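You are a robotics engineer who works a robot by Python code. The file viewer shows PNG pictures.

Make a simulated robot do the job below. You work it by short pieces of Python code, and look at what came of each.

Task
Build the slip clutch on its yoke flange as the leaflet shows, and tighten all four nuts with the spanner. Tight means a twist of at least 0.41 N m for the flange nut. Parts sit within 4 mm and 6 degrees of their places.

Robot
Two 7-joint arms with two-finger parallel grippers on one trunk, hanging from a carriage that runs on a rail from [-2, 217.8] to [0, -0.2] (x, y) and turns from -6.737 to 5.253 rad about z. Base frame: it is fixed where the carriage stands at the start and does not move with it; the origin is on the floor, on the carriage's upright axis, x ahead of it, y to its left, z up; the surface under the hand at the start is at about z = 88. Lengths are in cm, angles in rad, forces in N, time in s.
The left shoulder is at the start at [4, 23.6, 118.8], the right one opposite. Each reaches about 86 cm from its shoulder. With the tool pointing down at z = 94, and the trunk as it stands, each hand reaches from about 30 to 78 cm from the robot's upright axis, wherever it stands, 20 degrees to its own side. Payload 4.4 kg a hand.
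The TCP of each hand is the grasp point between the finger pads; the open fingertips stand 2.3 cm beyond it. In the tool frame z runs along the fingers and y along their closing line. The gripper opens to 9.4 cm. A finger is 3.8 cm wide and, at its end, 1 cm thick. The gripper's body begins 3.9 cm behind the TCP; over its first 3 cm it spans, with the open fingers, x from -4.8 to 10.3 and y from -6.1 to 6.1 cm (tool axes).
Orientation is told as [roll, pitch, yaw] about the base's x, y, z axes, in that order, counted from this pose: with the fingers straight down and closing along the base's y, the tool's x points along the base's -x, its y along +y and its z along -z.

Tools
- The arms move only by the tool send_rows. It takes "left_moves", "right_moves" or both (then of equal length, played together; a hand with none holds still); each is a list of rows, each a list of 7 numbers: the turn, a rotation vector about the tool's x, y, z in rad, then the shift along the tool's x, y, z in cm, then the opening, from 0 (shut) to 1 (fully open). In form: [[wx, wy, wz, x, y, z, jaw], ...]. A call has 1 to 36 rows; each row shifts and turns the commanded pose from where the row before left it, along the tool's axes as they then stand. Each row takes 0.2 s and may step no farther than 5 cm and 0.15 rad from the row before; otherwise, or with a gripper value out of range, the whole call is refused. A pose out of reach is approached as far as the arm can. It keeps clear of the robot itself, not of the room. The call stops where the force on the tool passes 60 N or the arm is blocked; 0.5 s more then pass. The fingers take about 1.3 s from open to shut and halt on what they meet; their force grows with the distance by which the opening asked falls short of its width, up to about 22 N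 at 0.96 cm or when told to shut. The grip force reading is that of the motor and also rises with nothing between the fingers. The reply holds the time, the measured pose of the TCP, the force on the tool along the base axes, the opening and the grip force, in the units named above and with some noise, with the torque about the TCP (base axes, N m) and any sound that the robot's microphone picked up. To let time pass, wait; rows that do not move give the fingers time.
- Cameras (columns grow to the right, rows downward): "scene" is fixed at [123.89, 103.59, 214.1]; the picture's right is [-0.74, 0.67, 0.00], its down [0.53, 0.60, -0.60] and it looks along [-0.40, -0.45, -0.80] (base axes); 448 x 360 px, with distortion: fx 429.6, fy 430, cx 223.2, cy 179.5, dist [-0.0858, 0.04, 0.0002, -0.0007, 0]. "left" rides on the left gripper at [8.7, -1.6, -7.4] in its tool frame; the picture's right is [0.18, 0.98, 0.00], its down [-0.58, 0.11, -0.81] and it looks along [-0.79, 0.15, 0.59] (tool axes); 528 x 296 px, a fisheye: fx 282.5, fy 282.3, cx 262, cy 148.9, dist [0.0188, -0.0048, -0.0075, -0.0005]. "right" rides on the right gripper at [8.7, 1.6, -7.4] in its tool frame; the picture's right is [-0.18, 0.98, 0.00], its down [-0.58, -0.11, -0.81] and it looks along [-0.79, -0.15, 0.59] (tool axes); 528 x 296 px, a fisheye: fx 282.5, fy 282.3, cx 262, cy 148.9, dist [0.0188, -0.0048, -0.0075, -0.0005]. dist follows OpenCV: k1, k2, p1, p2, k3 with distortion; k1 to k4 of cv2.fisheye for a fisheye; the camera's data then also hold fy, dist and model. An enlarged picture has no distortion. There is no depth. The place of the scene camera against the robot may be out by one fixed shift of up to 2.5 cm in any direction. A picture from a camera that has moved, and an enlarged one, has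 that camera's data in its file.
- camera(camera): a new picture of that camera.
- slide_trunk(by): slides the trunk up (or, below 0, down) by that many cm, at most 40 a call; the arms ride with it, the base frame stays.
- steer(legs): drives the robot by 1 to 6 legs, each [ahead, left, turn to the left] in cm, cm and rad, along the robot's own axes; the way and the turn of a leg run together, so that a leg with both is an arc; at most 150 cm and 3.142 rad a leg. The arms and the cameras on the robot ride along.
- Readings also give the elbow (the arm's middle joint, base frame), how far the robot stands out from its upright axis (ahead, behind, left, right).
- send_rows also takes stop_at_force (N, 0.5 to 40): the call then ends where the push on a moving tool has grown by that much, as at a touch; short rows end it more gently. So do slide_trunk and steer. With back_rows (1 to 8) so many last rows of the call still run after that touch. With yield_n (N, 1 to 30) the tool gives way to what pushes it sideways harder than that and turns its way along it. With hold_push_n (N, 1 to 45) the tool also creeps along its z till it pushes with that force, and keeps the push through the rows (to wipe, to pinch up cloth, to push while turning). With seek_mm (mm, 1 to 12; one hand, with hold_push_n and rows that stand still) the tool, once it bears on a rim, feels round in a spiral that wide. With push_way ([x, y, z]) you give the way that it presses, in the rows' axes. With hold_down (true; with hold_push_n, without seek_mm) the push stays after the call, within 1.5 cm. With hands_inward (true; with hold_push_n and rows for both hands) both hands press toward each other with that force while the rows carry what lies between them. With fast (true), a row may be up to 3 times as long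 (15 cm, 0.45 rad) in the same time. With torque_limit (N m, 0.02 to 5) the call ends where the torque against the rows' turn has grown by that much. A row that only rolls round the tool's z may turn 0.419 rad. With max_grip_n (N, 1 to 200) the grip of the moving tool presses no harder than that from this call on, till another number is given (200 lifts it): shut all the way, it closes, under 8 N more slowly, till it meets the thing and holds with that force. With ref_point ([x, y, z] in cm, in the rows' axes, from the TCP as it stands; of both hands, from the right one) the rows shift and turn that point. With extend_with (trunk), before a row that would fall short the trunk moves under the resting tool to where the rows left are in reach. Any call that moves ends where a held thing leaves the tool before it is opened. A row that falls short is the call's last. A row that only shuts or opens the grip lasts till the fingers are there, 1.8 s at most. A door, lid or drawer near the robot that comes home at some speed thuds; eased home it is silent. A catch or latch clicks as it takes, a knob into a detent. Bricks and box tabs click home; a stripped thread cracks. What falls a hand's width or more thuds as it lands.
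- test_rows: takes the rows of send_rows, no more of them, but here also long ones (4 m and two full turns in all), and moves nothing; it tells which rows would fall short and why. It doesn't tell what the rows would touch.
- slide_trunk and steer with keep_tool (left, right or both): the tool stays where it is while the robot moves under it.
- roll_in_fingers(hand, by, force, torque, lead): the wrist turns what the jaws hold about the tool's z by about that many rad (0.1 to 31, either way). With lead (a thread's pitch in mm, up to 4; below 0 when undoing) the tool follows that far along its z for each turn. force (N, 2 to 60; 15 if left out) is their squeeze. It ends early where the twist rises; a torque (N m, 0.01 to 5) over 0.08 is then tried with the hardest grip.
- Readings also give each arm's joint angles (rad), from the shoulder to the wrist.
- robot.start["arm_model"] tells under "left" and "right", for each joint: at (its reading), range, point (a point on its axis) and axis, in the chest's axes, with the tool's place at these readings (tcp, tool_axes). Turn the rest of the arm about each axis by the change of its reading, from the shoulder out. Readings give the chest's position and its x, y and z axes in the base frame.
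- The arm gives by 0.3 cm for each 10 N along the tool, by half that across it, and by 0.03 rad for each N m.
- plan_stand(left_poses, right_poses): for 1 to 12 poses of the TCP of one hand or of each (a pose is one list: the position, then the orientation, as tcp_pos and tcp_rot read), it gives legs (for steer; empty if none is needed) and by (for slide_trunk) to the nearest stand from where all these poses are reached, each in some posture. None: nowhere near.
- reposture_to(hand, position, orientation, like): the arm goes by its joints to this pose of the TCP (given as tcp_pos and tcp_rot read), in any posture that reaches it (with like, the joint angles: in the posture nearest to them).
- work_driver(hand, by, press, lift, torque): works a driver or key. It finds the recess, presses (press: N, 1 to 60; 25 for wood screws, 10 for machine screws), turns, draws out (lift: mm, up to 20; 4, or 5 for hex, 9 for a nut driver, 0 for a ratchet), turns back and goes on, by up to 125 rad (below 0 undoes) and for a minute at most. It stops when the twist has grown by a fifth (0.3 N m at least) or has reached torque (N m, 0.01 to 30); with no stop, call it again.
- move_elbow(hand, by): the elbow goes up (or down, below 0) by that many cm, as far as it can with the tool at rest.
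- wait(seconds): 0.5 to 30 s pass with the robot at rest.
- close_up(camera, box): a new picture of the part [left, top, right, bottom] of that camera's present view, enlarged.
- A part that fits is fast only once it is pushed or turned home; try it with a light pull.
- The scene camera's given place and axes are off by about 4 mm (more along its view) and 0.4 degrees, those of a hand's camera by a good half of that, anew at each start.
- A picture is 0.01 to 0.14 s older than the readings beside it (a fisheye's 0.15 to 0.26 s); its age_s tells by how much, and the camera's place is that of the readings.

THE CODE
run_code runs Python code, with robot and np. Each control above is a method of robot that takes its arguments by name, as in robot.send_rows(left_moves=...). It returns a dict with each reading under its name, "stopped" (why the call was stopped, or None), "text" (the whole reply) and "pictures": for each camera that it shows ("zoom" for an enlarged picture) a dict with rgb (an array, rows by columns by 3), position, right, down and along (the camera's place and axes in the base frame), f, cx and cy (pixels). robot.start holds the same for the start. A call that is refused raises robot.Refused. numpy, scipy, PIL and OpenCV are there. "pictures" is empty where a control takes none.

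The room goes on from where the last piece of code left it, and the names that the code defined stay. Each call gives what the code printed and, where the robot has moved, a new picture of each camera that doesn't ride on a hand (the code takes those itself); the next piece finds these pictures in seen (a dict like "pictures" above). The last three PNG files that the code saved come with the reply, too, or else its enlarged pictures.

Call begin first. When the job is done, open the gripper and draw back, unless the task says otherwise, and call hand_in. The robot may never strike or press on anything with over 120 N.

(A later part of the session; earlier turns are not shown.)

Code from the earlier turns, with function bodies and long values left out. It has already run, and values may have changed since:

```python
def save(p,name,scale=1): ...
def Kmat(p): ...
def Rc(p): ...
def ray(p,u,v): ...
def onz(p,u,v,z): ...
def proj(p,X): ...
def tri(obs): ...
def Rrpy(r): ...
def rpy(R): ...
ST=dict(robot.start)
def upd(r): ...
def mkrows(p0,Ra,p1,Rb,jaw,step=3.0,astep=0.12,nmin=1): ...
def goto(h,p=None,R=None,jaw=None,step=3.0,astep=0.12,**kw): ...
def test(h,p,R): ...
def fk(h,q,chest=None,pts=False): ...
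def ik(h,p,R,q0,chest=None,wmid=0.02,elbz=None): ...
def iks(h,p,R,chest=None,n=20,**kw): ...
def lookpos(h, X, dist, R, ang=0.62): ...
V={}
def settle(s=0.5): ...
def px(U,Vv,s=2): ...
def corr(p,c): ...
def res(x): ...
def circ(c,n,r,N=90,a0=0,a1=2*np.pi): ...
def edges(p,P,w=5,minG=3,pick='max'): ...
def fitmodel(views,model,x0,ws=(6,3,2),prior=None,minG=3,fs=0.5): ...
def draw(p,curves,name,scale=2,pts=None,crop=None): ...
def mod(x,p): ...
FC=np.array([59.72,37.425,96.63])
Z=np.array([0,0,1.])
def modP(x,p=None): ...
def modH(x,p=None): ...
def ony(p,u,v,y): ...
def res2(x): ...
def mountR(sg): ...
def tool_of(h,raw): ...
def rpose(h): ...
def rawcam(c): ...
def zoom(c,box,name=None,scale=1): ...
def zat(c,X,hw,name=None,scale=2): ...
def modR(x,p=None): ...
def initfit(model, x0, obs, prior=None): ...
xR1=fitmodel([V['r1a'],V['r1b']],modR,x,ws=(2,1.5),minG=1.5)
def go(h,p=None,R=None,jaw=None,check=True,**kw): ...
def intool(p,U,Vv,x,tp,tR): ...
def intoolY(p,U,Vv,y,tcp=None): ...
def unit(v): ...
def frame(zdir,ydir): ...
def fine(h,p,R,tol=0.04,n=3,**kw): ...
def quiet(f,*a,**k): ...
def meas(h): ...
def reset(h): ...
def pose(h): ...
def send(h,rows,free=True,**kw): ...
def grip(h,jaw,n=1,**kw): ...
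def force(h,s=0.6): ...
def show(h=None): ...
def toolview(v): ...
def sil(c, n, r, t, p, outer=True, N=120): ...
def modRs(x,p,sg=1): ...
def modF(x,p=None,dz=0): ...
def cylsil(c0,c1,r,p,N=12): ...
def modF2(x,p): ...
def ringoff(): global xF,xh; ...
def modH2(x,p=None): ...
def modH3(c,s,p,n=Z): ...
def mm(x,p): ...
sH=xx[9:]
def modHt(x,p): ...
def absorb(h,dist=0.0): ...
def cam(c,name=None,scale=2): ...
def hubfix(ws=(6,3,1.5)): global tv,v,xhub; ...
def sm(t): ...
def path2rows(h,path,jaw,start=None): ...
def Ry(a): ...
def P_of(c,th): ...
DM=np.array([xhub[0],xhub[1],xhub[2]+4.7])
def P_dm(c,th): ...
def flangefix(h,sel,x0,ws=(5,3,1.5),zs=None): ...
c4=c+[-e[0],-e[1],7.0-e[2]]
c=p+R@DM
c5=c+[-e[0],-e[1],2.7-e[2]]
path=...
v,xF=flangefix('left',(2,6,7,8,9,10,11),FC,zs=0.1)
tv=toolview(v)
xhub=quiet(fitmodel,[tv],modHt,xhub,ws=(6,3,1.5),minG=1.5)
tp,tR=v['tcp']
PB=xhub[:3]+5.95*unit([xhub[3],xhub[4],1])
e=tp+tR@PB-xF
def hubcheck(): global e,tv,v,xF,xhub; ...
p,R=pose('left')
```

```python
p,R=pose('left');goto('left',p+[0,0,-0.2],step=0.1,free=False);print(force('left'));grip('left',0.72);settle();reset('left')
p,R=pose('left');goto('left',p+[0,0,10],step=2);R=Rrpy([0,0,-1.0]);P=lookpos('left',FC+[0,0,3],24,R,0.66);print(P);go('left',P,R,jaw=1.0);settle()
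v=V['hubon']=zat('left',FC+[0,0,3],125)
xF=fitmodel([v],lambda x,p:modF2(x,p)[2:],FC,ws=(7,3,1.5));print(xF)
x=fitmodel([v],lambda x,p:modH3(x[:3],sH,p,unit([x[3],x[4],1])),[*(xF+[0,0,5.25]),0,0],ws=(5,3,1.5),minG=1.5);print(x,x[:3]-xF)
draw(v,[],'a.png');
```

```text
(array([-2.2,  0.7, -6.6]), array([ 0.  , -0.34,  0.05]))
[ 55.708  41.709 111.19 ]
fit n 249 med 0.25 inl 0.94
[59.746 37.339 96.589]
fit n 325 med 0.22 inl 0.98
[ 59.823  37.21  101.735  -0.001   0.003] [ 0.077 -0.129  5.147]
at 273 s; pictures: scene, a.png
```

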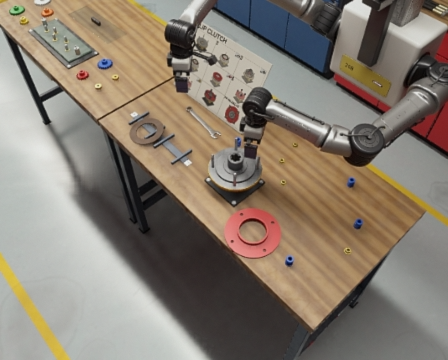

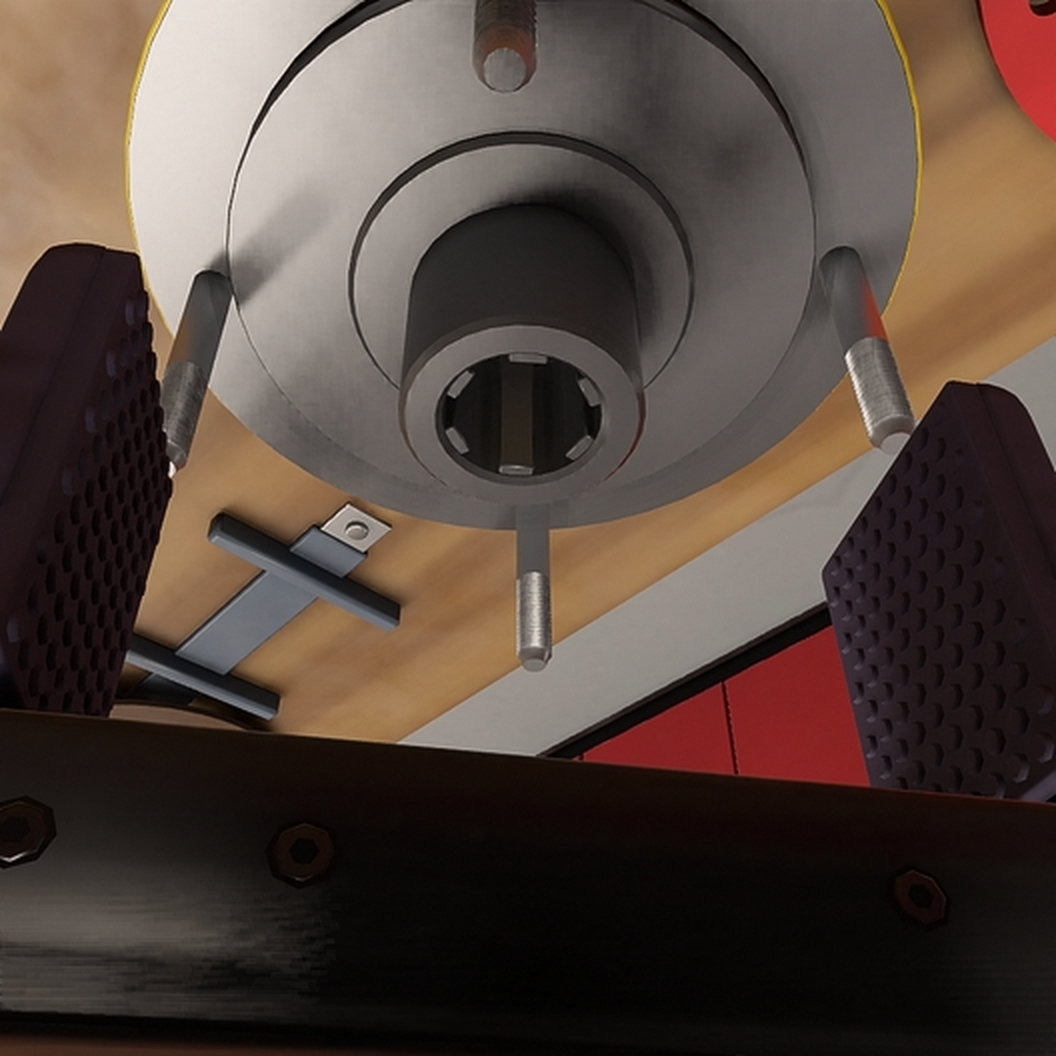

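```python
go('left',[54,50,116]);go('left',[50,88,116],[0,0,-0.5],step=4)
upd(robot.slide_trunk(by=3.5));upd(robot.steer(legs=[[0,-15,0]]));reset('left');reset('right');show()
for nm,a,b in (('bar2 -x end',(357,195),(679,128)),('bar2 +x end',(750,330),(678,512)),('bar1 -x',(266,527),(146,180)),('bar1 +x',(562,603),(270,535))):
    print(nm,tri([(V['r1a'],*px(*a)),(V['r1b'],*px(*b))]))
print(onz(V['r1b'],*px(245,303),88.5),onz(V['r1b'],*px(500,396),88.5))
```

```text
left pos [ 50.12  73.31 119.72] cmd [ 50.12  73.31 119.72] rot [ 0.006 -0.005 -0.506] F [-0.1, 1.4, -0.1] T [0.01, -0.04, 0.01] w 9.39 gf 0.0 
    q [1.539, 1.122, -1.312, 1.763, 1.595, -1.796, 0.136] elb [22.74, 89.61, 128.26] t 280.2 chestz 128.18 
right pos [ 60.3   -2.61 125.33] cmd [ 60.3   -2.61 125.33] rot [ 0.001  0.002 -0.8  ] F [-0.1, -0.6, -0.1] T [-0.05, 0.01, -0.02] w 9.38 gf 0.0 
    q [2.264, 0.654, -2.449, 1.295, -0.935, 1.375, -2.011] elb [28.96, -10.89, 146.16] t 280.2 chestz 128.18 
bar2 -x end (array([62.239, -1.558, 89.371]), [0.12117183662610596, 0.12117183662608386])
bar2 +x end (array([71.318, -1.333, 89.606]), [0.06387031736738186, 0.06387031736737914])
bar1 -x (array([ 62.365, -12.362,  89.218]), [0.007996107633706184, 0.007996107633723031])
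bar1 +x (array([ 71.379, -12.104,  89.596]), [0.1258735101046012, 0.12587351010461942])
[ 65.509 -11.354  88.5  ] [68.369 -5.7   88.5  ]
at 280 s; pictures: scene
```

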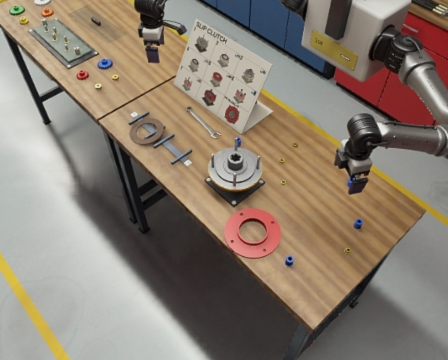

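```python
def ringgrip(xr,ang):
    n=unit([xr[3],xr[4],1]);Rg=frame(-n,[-np.cos(ang),-np.sin(ang),0]);return xr[:3]-5.32*Rg[:,1]+n*(2.2-0.55),Rg,n
Pg,Rg,n=ringgrip(xR1,np.radians(205));print(Pg,rpy(Rg))
go('right',[64,-5,108],Rg,jaw=0.5);show('right');go('right',Pg+3*n,Rg,step=2);settle();show('right')
v=V['t']=zat('right',xR1[:3],145)
xr=fitmodel([v],modRs,[*xR1[:5],6.87,4.19,0.29],ws=(8,4,2),minG=1.5,prior=lambda x:[(x[5]-6.87)*300,(x[7]-0.29)*300]);print(xr,v['tcp'][0]-pose('right')[0])
draw(v,modRs(xr,v),'a.png');
```

```text
[64.386 -6.403 91.347] [-0.068  0.109 -1.134]
right pos [ 64.14  -5.01 107.92] cmd [ 64.1   -5.01 107.94] rot [-0.07   0.113 -1.134] F [-0.2, 0.1, -0.4] T [0.02, -0.04, 0.01] w 4.73 gf 0.0 
    q [1.761, 0.66, -2.152, 0.993, -1.08, 1.372, -1.806] elb [34.65, -10.46, 132.21] t 281.9 chestz 128.07 
right pos [64.63 -6.84 94.3 ] cmd [64.66 -6.75 94.3 ] rot [-0.067  0.103 -1.13 ] F [0.2, -0.4, -0.5] T [0.01, -0.01, -0.02] w 4.73 gf 0.2 
    q [1.475, 0.572, -2.101, 0.731, -1.089, 1.23, -1.955] elb [36.42, -7.71, 123.32] t 284.2 chestz 128.06 
fit n 170 med 0.41 inl 0.71
[69.094 -4.346 89.339  0.107 -0.08   6.87   4.314  0.289] [-0.058 -0.105 -0.006]
at 284 s; pictures: scene, a.png
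```

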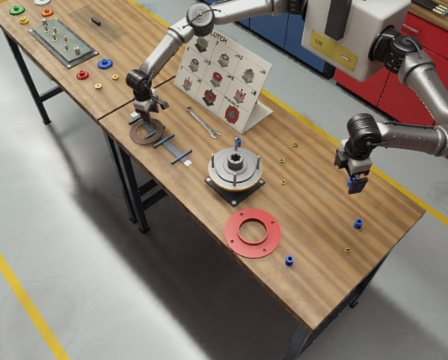

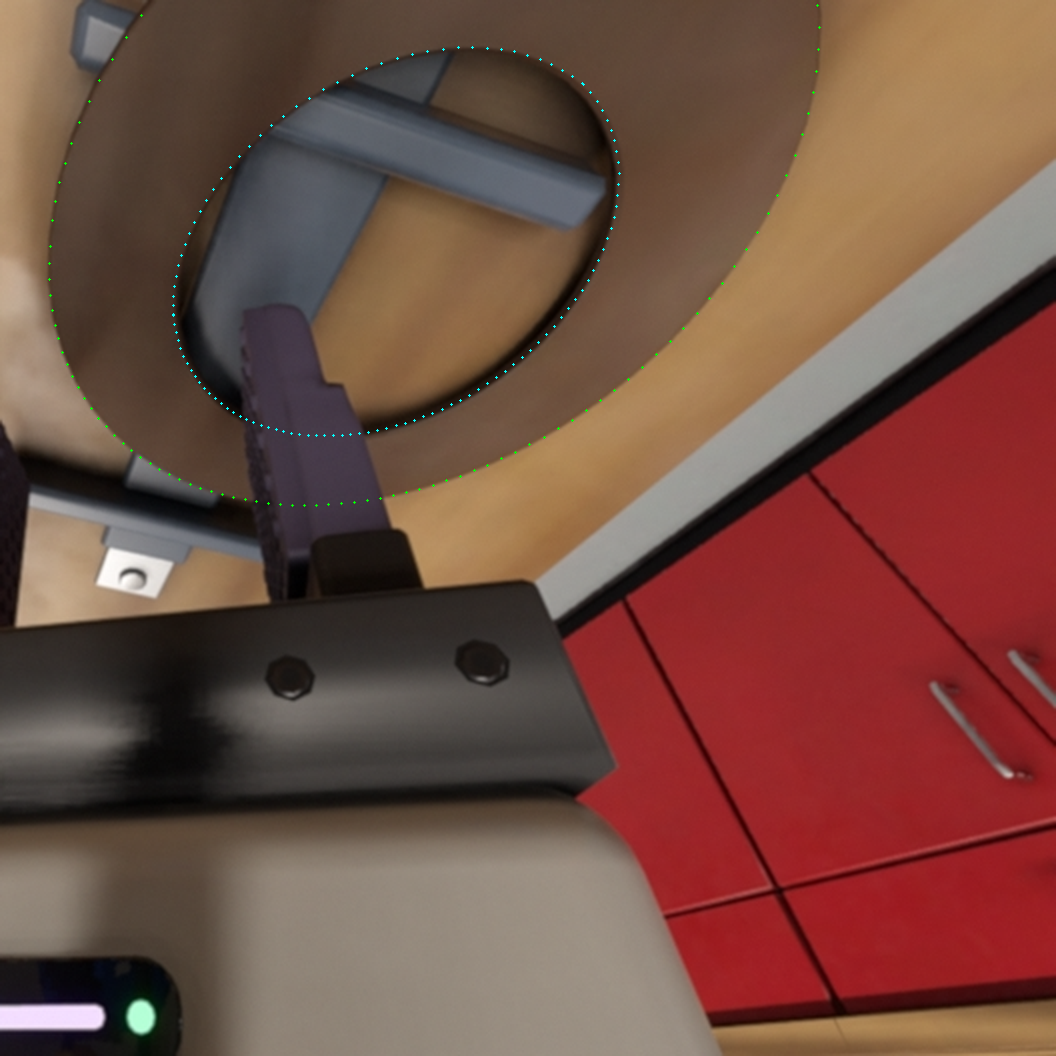

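```python
xr2=xr.copy();xr2[:3]-=v['tcp'][0]-pose('right')[0];Pg,Rg,n=ringgrip(xr2,np.radians(205))
upd(robot.move_elbow(hand='right',by=4))
goto('right',Pg+1.2*n,Rg);goto('right',Pg,Rg,step=0.3,stop_at_force=3);settle();show('right')
grip('right',0.39);grip('right',0.0);print(ST['right_width'],ST['right_gripper_force'],ST['right_mean force'])
p,R=pose('right');goto('right',p+[0,0,2],step=0.4);goto('right',p+[0,0,9],[0,0,-np.pi/2],step=1.0,astep=0.06);settle();show('right')
tp,tR=pose('right');v=V['ih']=zat('right',tp+tR@np.array([0,5.3,1.7]),145);tv=toolview(v)
xh=fitmodel([tv],lambda x,p:modRs(x,p,-1),[0,5.33,1.65,0,0,6.87,4.19,0.29],ws=(10,5,2),minG=1.5,prior=lambda x:[(x[5]-6.87)*300,(x[7]-0.29)*300]);print(xh)
draw(tv,modRs(xh,tv,-1),'a.png');
```

```text
right pos [64.52 -6.46 91.39] cmd [64.54 -6.59 91.34] rot [-0.063  0.116 -1.14 ] F [0.9, -0.2, 0.5] T [-0.02, -0.01, 0.01] w 4.73 gf 0.0 
    q [1.47, 0.501, -2.316, 0.653, -0.852, 1.15, -2.035] elb [37.11, -5.54, 121.93] t 287.9 chestz 127.82 
3.14 21.8 [0.34, 0.24, 0.08]
right pos [ 64.52  -6.63 100.43] cmd [ 64.54  -6.6  100.39] rot [ 0.003  0.004 -1.567] F [0.6, 0.2, -0.9] T [0.02, 0.04, 0.01] w 3.13 gf 21.9 
    q [1.663, 0.672, -2.194, 1.018, -1.18, 1.136, -1.34] elb [34.72, -11.06, 129.42] t 293.2 chestz 128.14 
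fit n 179 med 0.23 inl 0.94
[-0.024  5.292  1.783 -0.004  0.003  6.87   4.194  0.289]
at 293 s; pictures: scene, a.png
```

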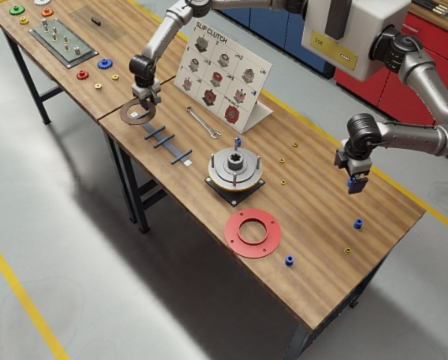

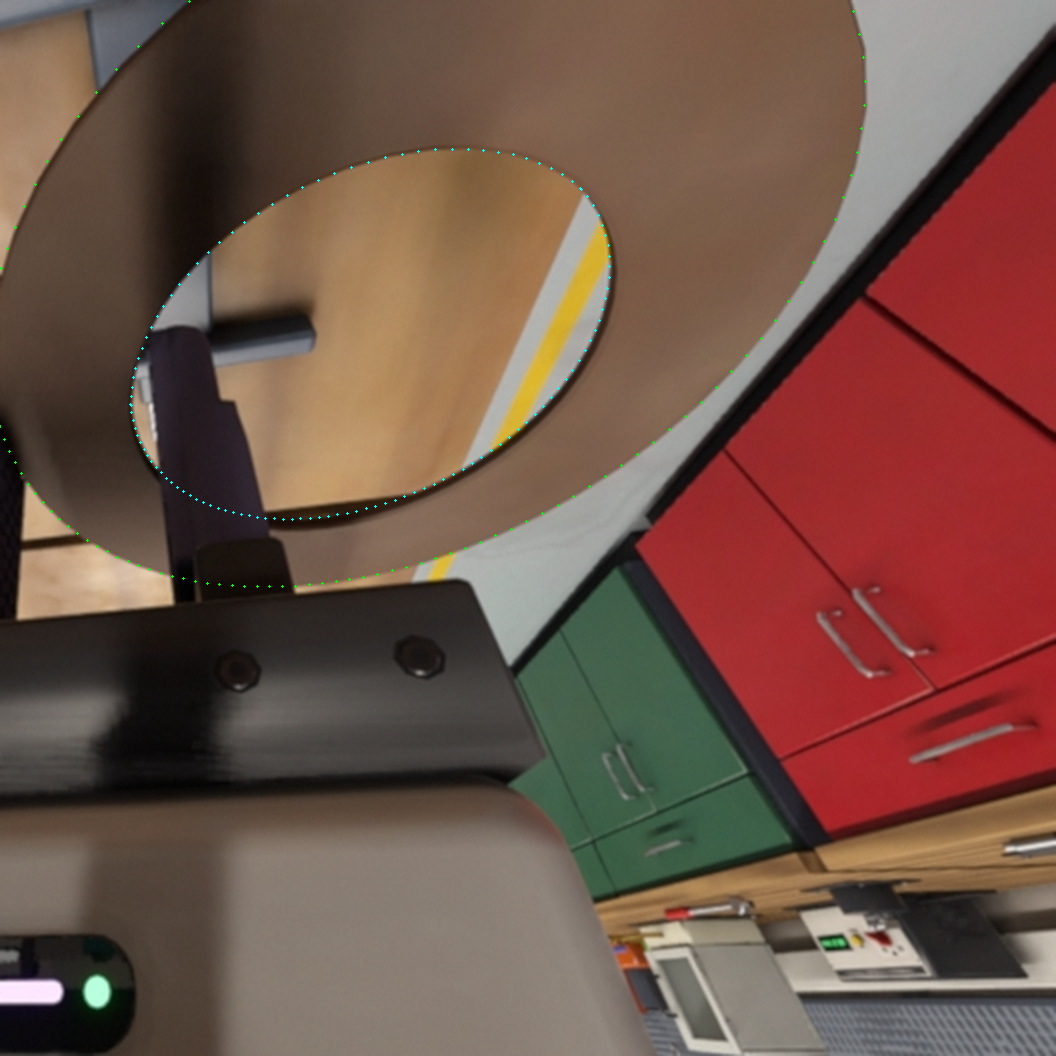

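```python
Rl=Ry(-0.19)@Rrpy([0,0,-np.pi/2]);IE=np.array([xh[0],xh[1]-4.19,xh[2]+0.29])
FCr=np.array([59.55,37.38,96.63])
def P_ie(dx,z): return FCr+np.array([-4.2+dx,0,z])-Rl@IE
go('right',[58,0,109],step=2);go('right',P_ie(-0.3,10),Rl,step=2.5);settle();absorb('right',30);goto('right',P_ie(-0.3,7.6),Rl,step=1);settle();show('right')
v,xF=flangefix('right',(2,3,4,5,6,7,8,9,10,11,12,13,14),FCr,zs=0.1);tp,tR=v['tcp'];e=tp+tR@IE-xF;print(xF,'inner edge - flange',e)
draw(v,modF2(xF,v)+[circ(xF+[0,0,5.2],Z,2.53)],'a.png');zat('scene',[60,37,101],35,'b.png');
```

```text
right pos [ 53.61  37.34 106.01] cmd [ 53.6   37.38 106.03] rot [ 0.186 -0.001 -1.573] F [-0.3, -0.8, -0.1] T [0.0, 0.05, 0.0] w 3.13 gf 22.1 
    q [1.796, 0.106, -2.053, 1.548, -1.517, 1.096, -0.15] elb [40.51, 9.38, 135.29] t 300.8 chestz 128.1 
[59.317 37.347 96.653] inner edge - flange [-4.285 -0.085  7.511]
at 301 s; pictures: scene, a.png, b.png
```

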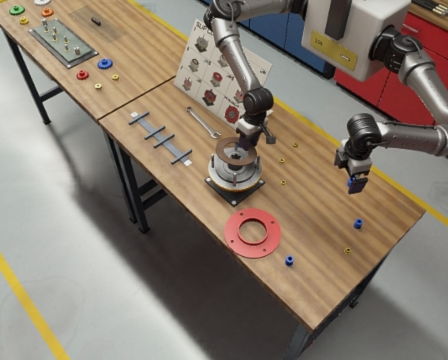

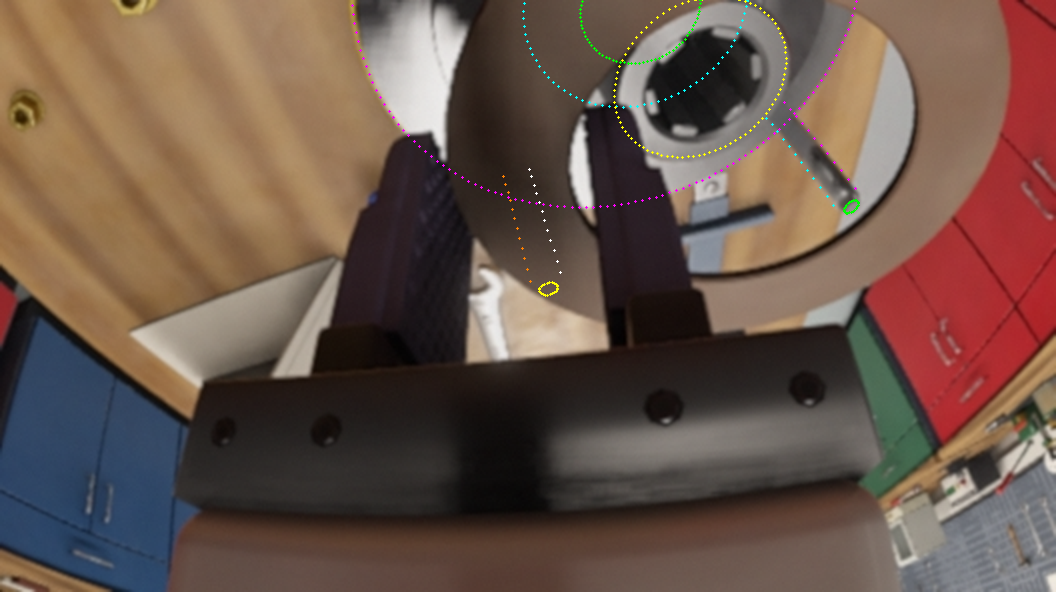

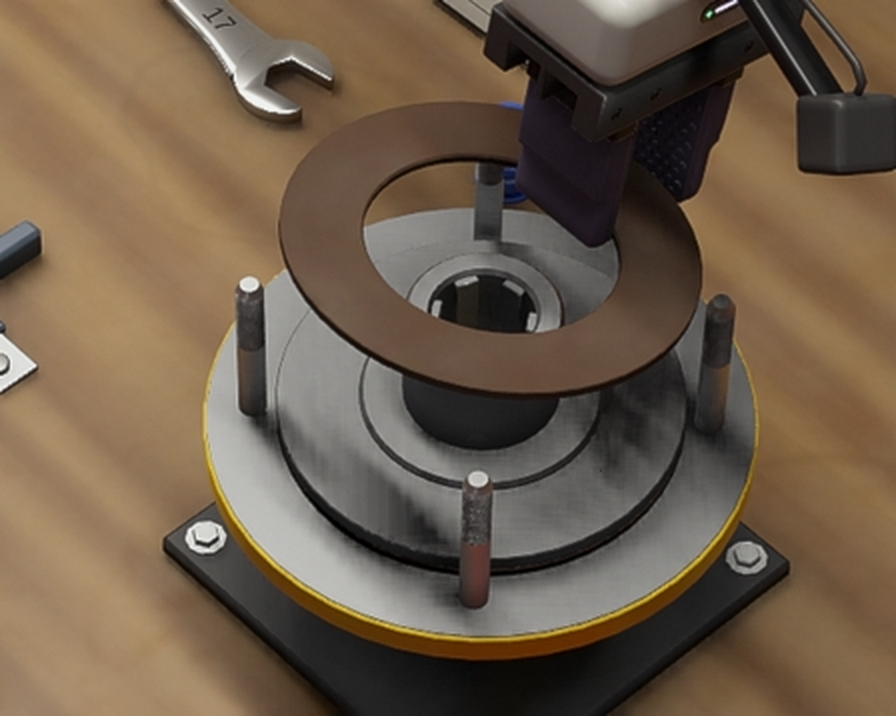

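```python
def ring2fix():
    global v,xF,e,xh,xHt
    settle();v=zat('right',FCr+[0,0,4],148)
    def m(x,p): return [modF2(x[:3],p)[i] for i in (2,6,7,8,9,10,11,12,13,14)]+[circ([x[3],x[4],x[2]+5.2],Z,r) for r in (1.88,)]+cylsil([x[3],x[4],x[2]+4.8],[x[3],x[4],x[2]+1.5],2.68,p)
    x=quiet(fitmodel,[v],m,[*xF,xF[0],xF[1]],ws=(8,4,2),minG=2,prior=lambda x:[(x[2]-96.63)*3,(x[3]-x[0])*5,(x[4]-x[1])*5]);xF=x[:3];xHt=x[3:]
    tv=toolview(v);xh=quiet(fitmodel,[tv],lambda x,p:modRs(x,p,-1),xh,ws=(3,2),minG=1.5,prior=lambda x:[(x[5]-6.87)*300,(x[7]-0.29)*300])
    tp,tR=v['tcp'];e=tp+tR@IE-xF;print(xF,'hub',xHt-xF[:2],'ring',xh[:5],'inner edge - flange',e,ST['right_mean force']);draw(v,m(x,v),'a.png')
for zt in (5.9,3.5,1.9):
    p,R=pose('right');goto('right',p+[-4.45-e[0],-e[1],-0.1],free=False);r=goto('right',p+[-4.45-e[0],-e[1],zt-e[2]],step=0.4,stop_at_force=2.5,free=False);ring2fix()
    if r['stopped']:break
zat('scene',[60,37,101],35,'b.png');
```

```text
[59.452 37.367 96.656] hub [-0.217 -0.   ] ring [-0.033  5.297  1.801 -0.007  0.006] inner edge - flange [-4.562  0.239  5.997] [1.24, -1.29, -0.59]
[59.394 37.299 96.589] hub [ 0.089 -0.139] ring [-0.026  5.271  1.794 -0.005  0.008] inner edge - flange [-4.279 -0.067  3.442] [0.37, -0.06, -0.72]
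[59.336 37.393 96.518] hub [ 0.089 -0.161] ring [-0.036  5.298  1.792 -0.005  0.004] inner edge - flange [-4.511  0.06   1.837] [-0.08, -0.13, -0.6]
at 308 s; pictures: scene, a.png, b.png
```

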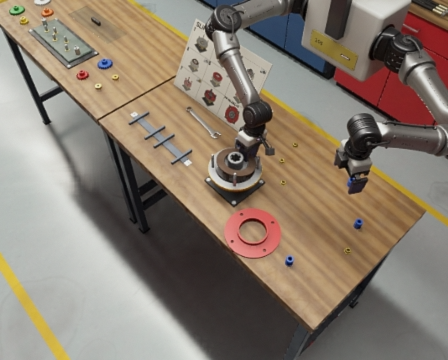

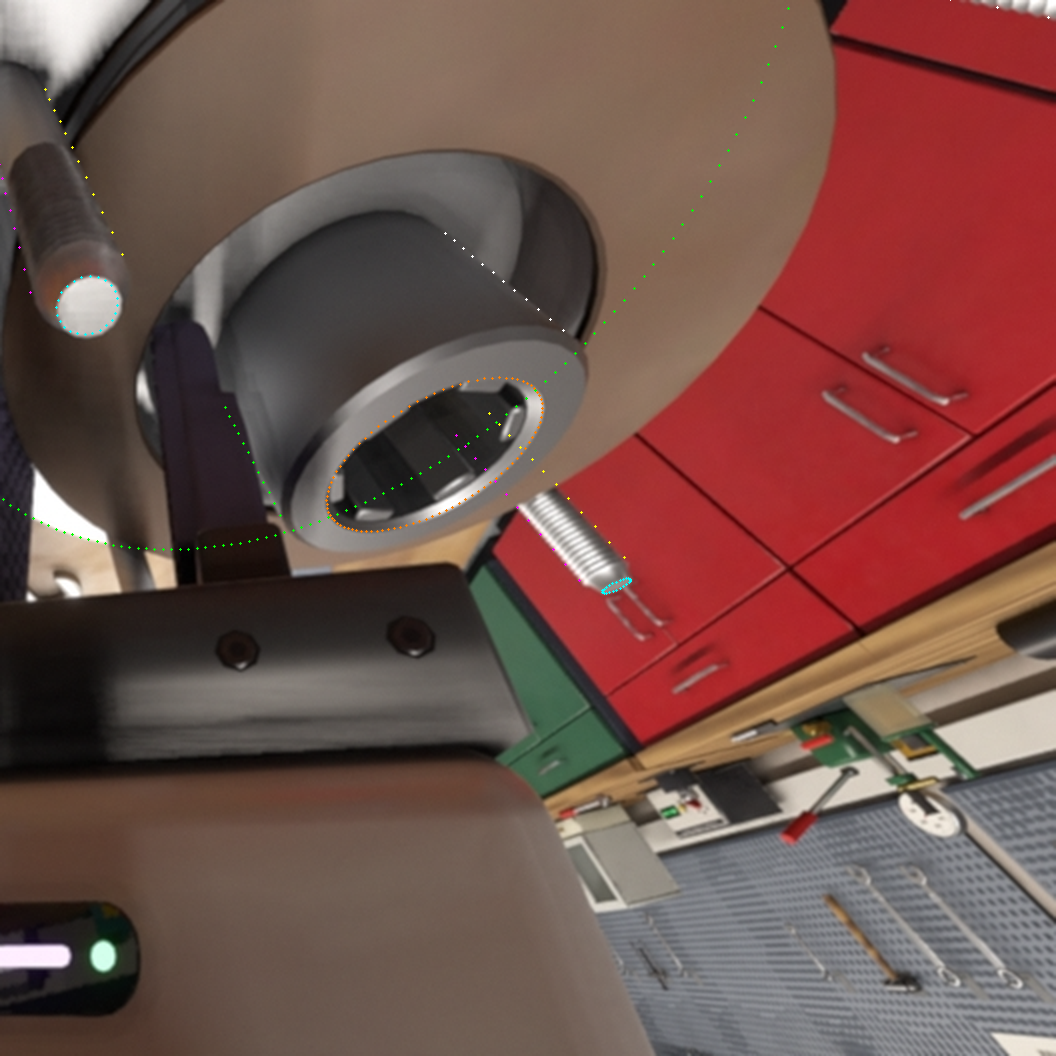

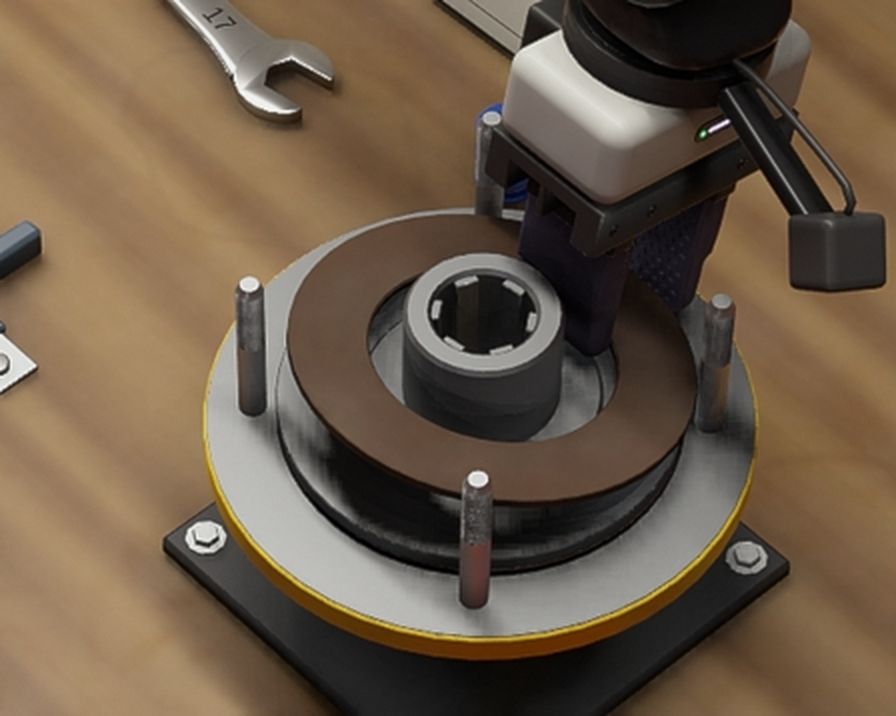

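```python
for zt in (1.6,1.5):
    eh=e[:2]-(xHt-xF[:2]);print('rel hub',eh)
    if zt==1.5 and abs(eh[0]+4.3)<0.07 and abs(eh[1])<0.07: break
    p,R=pose('right');r=goto('right',p+[-4.30-eh[0],-eh[1],zt-e[2]],step=0.15,stop_at_force=3,free=False);ring2fix()
eh=e[:2]-(xHt-xF[:2]);print('rel hub',eh)
```

```text
rel hub [-4.6    0.221]
[59.414 37.488 96.545] hub [ 0.087 -0.166] ring [-0.045  5.301  1.796 -0.004  0.004] inner edge - flange [-4.31  -0.16   1.663] [0.03, -0.27, -1.02]
rel hub [-4.397  0.006]
STOPPED: stopped in row 2 (right hand): the force on the tool changed by as much as was asked; the commanded pose now lies on the row's line, as far along as the tool got
[59.336 37.637 96.775] hub [-0.283  0.106] ring [-0.064  5.32   1.796 -0.003  0.002] inner edge - flange [-4.107 -0.394  1.477] [-0.13, 0.24, -0.48]
rel hub [-3.824 -0.5  ]
at 312 s; pictures: scene, a.png
```

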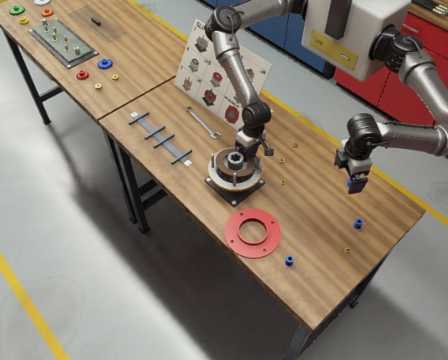

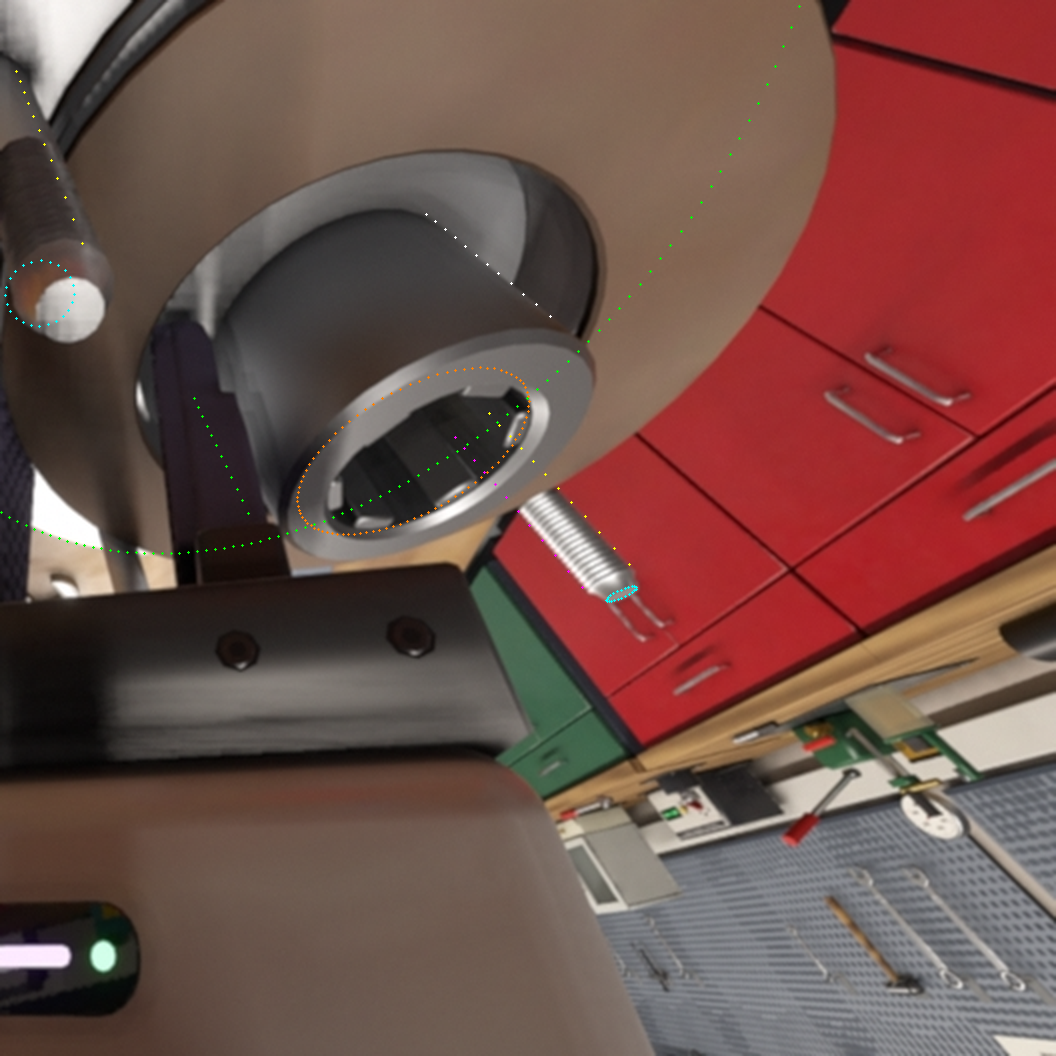

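```python
def m(x,p): return [modF2(x[:3],p)[i] for i in (2,6,7,8,9,10,11,12,13,14)]+[circ([x[3],x[4],x[2]+5.2],Z,r) for r in (1.88,)]+cylsil([x[3],x[4],x[2]+4.8],[x[3],x[4],x[2]+1.5],2.68,p)
pr=lambda x:[(x[2]-96.63)*3,(x[3]-x[0])*5,(x[4]-x[1])*5]
x=initfit(m,[59.4,37.4,96.6,59.5,37.25],[(v,1,[(73,278),(105,308),(69,342),(37,312)]),(v,7,[(608,599),(637,589)]),(v,10,[(550,410),(331,512),(440,513),(450,390)])],prior=pr)
x=fitmodel([v],m,x,ws=(3,2),minG=2,prior=pr);xF=x[:3];xHt=x[3:];tp,tR=v['tcp'];e=tp+tR@IE-xF;print(x,e,'rel hub',e[:2]-(xHt-xF[:2]));draw(v,m(x,v),'a.png');
```

```text
init rms 1.0
fit n 177 med 0.3 inl 0.74
[59.546 37.38  96.706 59.633 37.229] [-4.317 -0.137  1.546] rel hub [-4.404  0.014]
at 312 s; pictures: a.png
```

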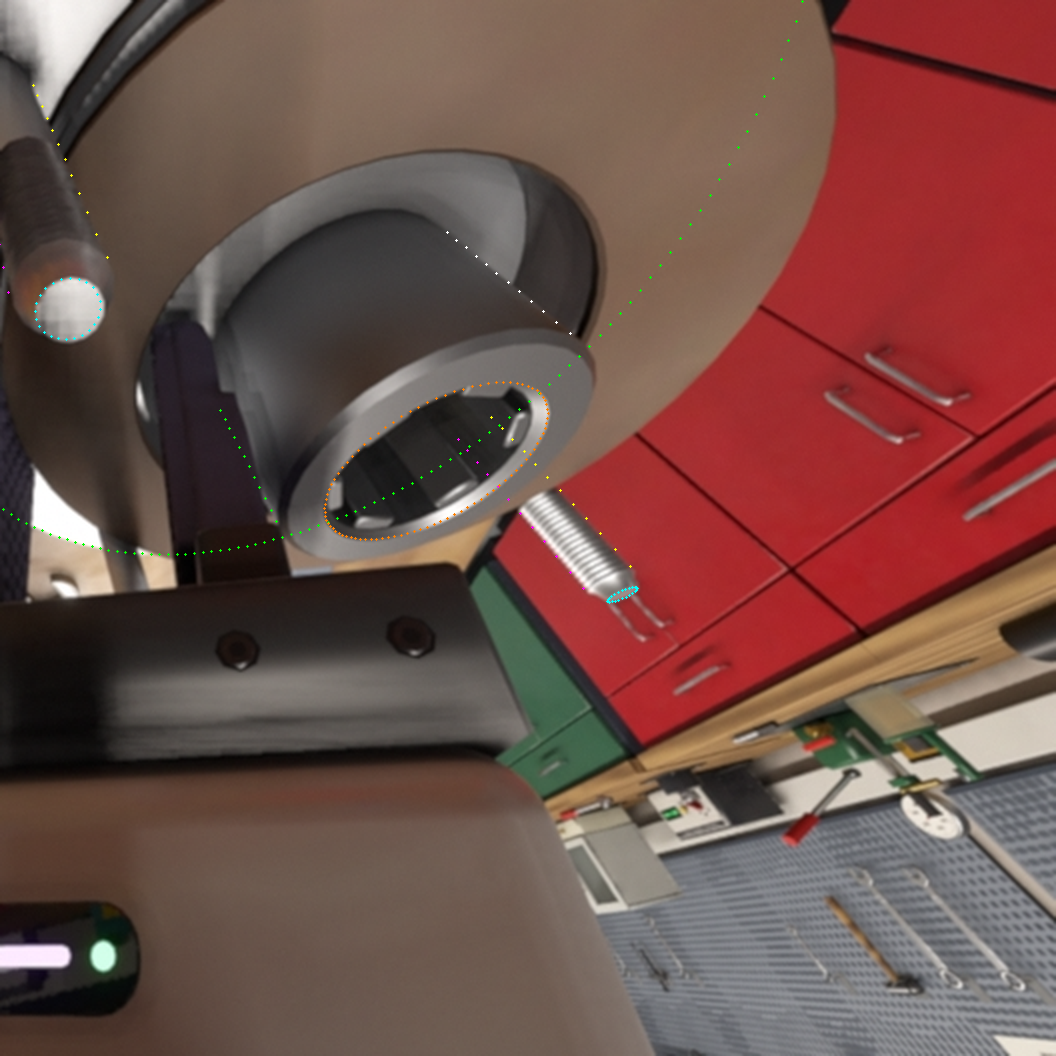

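```python
r=grip('right',0.385);settle();print(ST['right_width'],ST['right_mean force'])
p,R=pose('right');goto('right',p+[-0.1,0,0.5],free=False);goto('right',p+[-1.0,0,6],step=0.8,stop_at_force=6);goto('right',p+[-1.5,0,10],step=2)
R=Rrpy([0,0,-0.8]);P=lookpos('right',FCr+[0,0,2],25,R,0.64);print(P);go('right',P,R,jaw=1.0);settle()
v=V['t']=zat('right',FCr+[0,0,1],110)
xF=fitmodel([v],lambda x,p:modF2(x,p)[2:],FCr,ws=(7,3,1.5));print(xF)
x=fitmodel([v],modRs,[xF[0],xF[1]-0.15,xF[2]+1.15,0,0,6.87,4.19,0.29],ws=(5,3,2),prior=lambda x:[(x[5]-6.87)*300,(x[7]-0.29)*300]);print(x,x[:3]-xF)
draw(v,[],'a.png');zat('scene',[60,37,99],35,'b.png');
```

```text
3.61 [0.0, -0.02, 0.18]
[ 56.171  42.439 111.282]
fit n 242 med 0.29 inl 0.9
[59.486 37.414 96.761]
fit n 158 med 0.24 inl 0.89
[59.517 37.31  98.087 -0.007 -0.003  6.87   4.071  0.29 ] [ 0.031 -0.105  1.326]
at 319 s; pictures: scene, a.png, b.png
```

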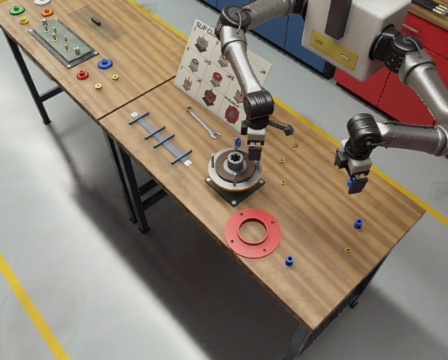

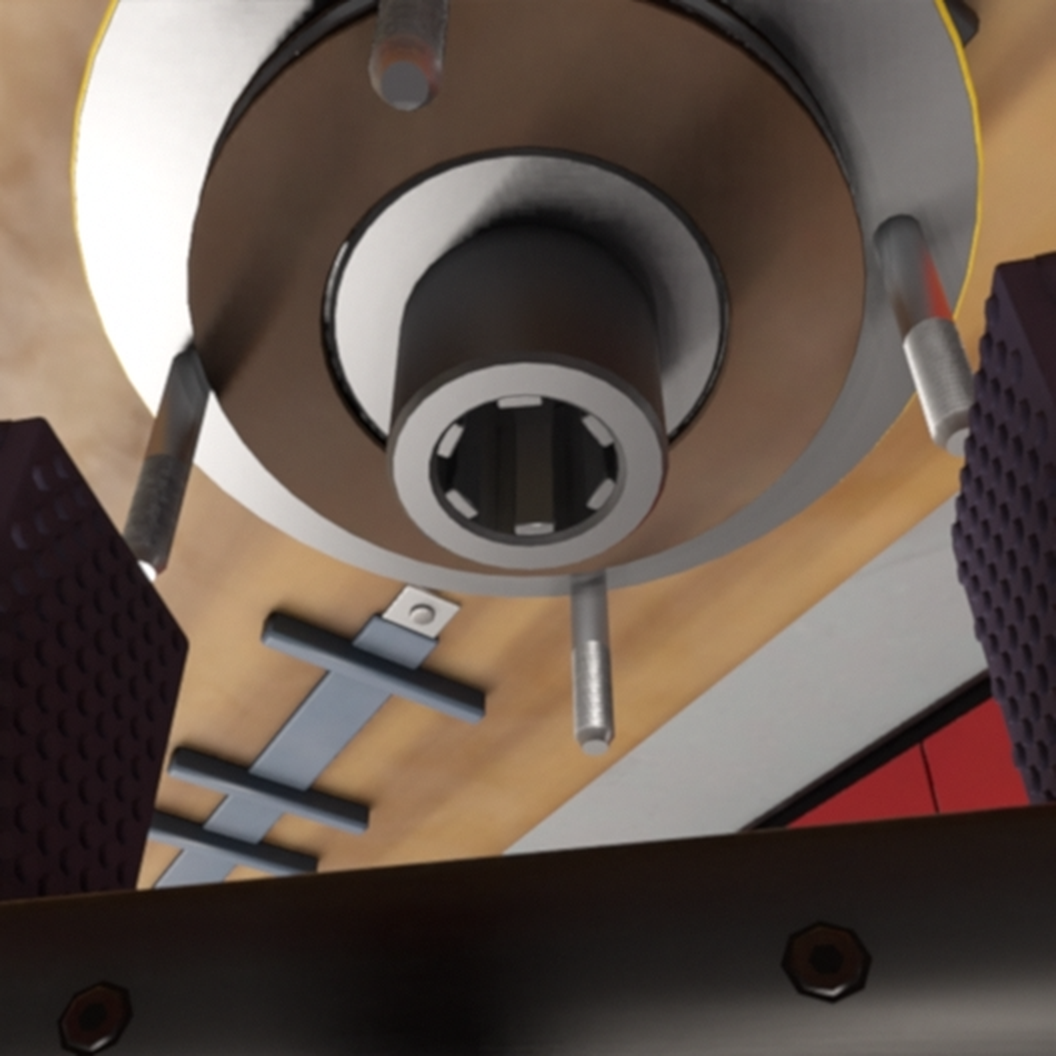

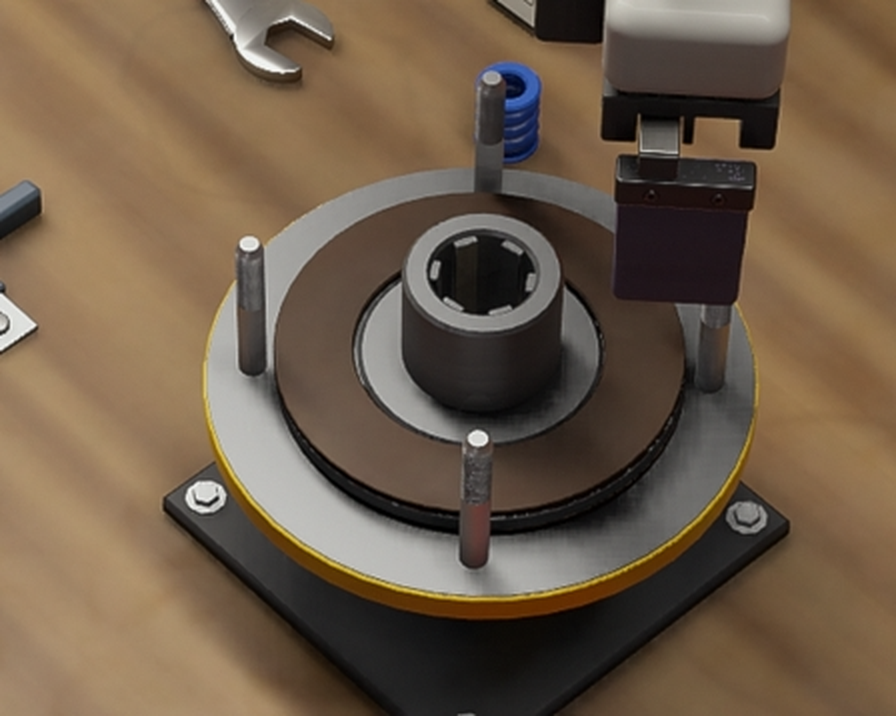

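```python
go('right',[58,20,116],[0,0,-1.6]);go('right',[57,3,108],[0,-0.25,-3.0]);settle();show('right')
v=cam('right','a.png')
zat('right',[32,0,101],45,'b.png');zat('right',[36.5,1,93],45,'c.png');
```

```text
right pos [ 56.96   3.13 107.85] cmd [ 56.97   3.12 107.86] rot [-0.    -0.256 -3.   ] F [0.6, -0.2, 0.5] T [-0.02, 0.01, -0.02] w 9.38 gf 0.1 
    q [1.841, 0.668, -2.182, 1.382, -1.15, 1.424, 0.417] elb [33.67, -10.89, 134.48] t 324.6 chestz 128.13
at 325 s; pictures: scene, a.png, b.png, c.png
```

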